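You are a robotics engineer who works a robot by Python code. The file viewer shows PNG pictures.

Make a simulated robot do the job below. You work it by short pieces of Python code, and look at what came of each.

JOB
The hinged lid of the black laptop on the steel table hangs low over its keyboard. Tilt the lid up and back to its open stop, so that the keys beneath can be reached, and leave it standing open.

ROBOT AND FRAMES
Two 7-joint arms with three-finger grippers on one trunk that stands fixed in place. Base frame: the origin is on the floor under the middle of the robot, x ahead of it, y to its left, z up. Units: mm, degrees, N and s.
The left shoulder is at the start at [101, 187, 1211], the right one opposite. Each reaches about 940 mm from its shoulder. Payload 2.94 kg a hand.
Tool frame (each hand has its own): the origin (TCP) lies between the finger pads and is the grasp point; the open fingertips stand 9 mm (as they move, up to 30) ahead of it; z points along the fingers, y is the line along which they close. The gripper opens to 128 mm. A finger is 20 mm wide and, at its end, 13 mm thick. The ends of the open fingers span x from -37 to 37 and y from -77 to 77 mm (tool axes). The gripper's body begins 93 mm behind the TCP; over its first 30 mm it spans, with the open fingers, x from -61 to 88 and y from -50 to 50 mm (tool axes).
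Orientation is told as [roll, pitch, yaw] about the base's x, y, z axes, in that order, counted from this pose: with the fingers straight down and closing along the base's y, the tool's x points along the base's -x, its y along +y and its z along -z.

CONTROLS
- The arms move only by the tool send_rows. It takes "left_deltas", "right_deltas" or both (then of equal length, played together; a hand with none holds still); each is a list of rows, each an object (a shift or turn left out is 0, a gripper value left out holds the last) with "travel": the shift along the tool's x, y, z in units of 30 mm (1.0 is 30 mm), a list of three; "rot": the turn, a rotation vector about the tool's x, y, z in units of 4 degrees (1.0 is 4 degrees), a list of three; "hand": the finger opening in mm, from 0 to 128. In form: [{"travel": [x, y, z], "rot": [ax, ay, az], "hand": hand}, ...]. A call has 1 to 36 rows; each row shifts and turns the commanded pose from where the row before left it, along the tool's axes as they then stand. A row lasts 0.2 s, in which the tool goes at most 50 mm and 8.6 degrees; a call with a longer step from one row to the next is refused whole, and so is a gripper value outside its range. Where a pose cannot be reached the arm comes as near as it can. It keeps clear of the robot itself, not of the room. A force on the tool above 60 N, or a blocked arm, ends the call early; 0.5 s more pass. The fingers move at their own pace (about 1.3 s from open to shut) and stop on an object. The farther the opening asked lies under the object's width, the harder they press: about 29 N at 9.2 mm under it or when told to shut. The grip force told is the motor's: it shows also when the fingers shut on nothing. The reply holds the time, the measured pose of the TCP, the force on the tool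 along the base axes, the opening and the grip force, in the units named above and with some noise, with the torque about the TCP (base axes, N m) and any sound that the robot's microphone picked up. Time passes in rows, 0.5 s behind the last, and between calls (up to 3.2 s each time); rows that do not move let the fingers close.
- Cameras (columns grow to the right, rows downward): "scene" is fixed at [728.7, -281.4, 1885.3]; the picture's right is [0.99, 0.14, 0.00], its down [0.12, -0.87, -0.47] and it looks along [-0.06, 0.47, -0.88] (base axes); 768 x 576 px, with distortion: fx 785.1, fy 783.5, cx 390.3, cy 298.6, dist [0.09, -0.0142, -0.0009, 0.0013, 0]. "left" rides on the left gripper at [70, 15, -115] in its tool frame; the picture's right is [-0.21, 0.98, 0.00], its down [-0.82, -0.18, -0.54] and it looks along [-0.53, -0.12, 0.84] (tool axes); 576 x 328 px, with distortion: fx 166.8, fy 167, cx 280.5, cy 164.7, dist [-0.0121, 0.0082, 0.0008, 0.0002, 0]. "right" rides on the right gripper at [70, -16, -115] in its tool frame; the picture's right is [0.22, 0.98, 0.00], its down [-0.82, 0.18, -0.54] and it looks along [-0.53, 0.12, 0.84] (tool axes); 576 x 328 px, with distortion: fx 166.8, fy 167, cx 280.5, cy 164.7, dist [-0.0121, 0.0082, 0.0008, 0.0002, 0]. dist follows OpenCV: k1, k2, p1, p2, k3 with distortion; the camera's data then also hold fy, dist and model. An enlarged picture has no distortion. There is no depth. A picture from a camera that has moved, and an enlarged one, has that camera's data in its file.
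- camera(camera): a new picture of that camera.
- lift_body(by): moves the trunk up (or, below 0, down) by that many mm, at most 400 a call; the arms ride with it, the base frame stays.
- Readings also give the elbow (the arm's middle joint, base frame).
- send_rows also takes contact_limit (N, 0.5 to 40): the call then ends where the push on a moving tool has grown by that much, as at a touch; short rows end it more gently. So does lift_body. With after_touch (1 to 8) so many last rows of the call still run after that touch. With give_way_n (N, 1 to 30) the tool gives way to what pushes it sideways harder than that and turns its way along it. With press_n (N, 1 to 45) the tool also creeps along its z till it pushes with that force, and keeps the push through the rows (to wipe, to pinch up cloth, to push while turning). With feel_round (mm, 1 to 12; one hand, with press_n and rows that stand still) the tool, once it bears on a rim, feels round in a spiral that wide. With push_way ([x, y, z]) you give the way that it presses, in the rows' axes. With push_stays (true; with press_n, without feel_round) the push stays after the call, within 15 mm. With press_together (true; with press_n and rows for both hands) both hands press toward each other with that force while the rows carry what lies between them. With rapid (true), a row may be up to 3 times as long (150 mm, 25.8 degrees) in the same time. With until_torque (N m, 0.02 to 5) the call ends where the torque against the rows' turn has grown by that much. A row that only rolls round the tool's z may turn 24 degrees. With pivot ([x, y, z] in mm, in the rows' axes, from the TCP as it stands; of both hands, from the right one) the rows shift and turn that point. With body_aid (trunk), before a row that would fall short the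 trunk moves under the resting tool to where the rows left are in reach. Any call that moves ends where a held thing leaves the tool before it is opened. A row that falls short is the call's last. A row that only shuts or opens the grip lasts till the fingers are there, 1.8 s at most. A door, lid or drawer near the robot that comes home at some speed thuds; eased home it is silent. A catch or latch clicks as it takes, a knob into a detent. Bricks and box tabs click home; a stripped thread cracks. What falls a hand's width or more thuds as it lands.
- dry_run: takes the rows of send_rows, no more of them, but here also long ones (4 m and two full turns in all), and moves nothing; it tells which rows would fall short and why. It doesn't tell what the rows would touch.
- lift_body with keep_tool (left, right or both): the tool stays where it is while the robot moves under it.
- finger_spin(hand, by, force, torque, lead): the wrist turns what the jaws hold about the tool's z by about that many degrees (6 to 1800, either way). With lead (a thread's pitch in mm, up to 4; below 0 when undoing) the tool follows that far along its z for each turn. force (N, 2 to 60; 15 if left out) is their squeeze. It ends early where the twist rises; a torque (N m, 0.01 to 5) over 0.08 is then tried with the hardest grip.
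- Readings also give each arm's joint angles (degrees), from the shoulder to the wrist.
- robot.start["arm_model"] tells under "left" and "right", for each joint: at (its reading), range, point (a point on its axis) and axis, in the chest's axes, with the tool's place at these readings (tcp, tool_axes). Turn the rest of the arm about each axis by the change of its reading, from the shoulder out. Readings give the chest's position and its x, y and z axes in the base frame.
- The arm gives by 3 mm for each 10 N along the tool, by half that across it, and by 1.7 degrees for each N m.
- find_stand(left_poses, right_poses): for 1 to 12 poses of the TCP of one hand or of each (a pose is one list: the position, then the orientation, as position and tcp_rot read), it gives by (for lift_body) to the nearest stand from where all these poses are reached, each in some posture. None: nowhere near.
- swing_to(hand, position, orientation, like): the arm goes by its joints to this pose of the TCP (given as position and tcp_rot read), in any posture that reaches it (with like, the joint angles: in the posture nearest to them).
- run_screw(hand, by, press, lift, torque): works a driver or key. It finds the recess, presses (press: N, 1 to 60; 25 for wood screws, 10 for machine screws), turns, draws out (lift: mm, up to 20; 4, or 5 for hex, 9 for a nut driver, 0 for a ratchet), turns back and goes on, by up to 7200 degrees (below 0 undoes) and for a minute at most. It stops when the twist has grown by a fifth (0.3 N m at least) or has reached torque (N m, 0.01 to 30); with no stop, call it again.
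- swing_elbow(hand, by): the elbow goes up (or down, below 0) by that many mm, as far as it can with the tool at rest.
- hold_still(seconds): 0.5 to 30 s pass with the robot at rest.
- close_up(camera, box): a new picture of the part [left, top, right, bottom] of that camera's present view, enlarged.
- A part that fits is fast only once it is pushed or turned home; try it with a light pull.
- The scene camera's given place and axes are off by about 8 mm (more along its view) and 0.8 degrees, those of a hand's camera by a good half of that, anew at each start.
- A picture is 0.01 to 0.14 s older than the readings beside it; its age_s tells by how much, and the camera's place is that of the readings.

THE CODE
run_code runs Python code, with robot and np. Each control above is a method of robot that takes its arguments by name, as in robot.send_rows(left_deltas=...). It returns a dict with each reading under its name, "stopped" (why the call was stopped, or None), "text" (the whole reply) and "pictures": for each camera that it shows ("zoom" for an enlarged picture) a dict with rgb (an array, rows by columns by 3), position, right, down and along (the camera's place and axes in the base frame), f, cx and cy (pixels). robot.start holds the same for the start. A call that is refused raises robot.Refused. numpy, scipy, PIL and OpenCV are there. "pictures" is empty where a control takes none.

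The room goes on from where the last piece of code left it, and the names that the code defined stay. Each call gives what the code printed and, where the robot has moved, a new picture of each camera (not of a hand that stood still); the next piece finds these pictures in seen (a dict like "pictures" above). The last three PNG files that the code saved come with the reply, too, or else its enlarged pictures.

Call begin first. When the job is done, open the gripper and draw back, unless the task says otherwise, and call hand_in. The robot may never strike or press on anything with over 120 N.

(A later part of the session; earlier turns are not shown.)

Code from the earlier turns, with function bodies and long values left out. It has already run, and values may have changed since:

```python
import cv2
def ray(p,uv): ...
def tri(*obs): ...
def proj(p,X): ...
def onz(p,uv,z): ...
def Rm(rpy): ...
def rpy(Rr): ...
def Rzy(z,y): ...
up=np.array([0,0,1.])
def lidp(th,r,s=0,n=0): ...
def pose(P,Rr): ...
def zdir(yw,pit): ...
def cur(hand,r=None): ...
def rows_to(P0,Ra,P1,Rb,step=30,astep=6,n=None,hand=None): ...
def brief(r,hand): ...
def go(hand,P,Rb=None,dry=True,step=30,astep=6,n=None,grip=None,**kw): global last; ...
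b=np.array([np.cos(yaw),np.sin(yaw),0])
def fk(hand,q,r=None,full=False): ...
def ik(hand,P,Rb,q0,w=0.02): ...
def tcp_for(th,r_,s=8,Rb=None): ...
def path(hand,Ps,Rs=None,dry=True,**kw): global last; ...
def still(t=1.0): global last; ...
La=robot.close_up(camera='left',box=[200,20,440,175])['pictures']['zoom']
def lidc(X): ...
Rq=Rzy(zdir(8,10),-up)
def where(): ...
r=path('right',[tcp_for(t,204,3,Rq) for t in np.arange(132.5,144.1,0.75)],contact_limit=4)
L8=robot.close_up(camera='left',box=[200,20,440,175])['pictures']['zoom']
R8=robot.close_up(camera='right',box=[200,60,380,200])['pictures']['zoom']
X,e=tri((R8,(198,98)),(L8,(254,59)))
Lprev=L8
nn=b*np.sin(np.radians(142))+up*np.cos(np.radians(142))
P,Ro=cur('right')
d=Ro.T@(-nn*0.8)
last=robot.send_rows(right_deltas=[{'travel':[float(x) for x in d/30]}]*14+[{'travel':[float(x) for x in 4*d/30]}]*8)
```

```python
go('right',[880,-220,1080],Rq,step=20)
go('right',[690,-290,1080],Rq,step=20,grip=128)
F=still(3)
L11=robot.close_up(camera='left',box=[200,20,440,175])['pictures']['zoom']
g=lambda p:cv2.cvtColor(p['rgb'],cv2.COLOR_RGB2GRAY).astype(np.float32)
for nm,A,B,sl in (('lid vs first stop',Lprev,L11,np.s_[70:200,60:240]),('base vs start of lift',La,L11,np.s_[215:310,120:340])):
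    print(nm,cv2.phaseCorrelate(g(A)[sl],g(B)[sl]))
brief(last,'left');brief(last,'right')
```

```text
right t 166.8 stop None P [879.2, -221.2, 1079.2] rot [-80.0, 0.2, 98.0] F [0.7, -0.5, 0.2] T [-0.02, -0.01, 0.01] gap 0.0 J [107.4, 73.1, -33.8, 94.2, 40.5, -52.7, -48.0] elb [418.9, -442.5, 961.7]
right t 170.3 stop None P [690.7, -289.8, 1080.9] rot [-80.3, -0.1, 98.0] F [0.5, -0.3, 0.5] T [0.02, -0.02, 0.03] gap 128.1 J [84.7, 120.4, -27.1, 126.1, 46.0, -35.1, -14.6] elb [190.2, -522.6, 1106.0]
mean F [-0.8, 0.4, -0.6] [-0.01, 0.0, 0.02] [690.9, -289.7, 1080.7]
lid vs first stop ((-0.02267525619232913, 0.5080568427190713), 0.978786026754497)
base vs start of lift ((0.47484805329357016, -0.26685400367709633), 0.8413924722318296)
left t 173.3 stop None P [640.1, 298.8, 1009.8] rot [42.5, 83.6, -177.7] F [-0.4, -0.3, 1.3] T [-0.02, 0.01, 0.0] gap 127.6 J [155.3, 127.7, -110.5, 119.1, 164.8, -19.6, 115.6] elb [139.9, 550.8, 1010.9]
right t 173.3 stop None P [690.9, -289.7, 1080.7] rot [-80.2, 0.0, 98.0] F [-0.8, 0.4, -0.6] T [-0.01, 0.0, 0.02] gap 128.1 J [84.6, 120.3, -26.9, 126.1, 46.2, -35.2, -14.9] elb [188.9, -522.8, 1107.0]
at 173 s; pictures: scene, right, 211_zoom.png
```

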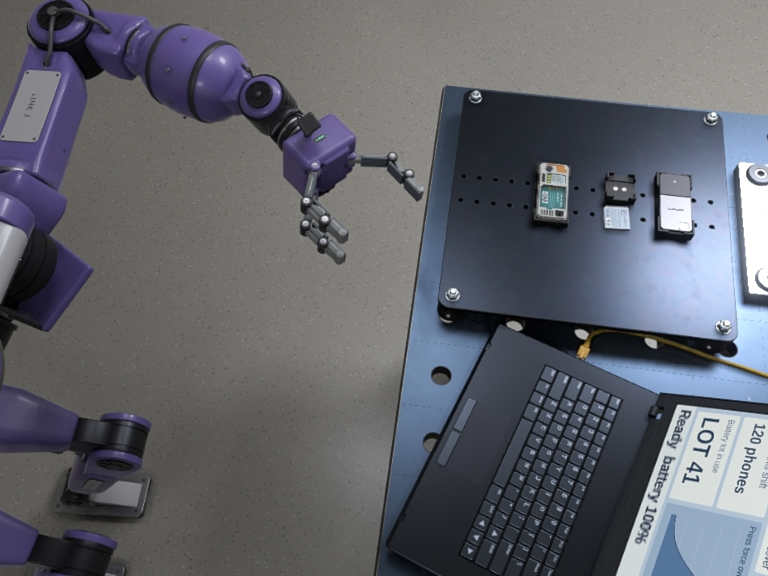

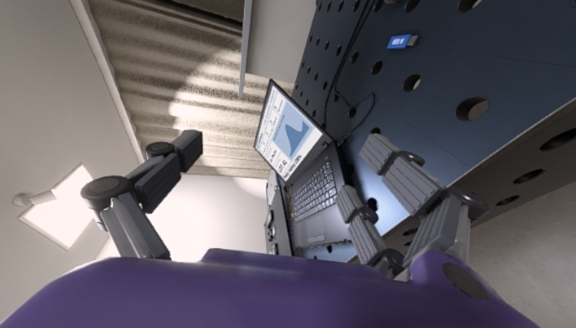

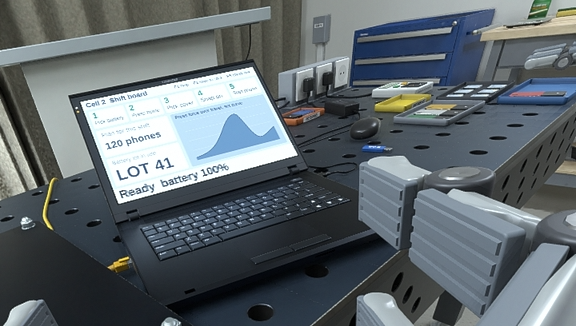

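Request:
hand_in()

```text
Handed in.
```

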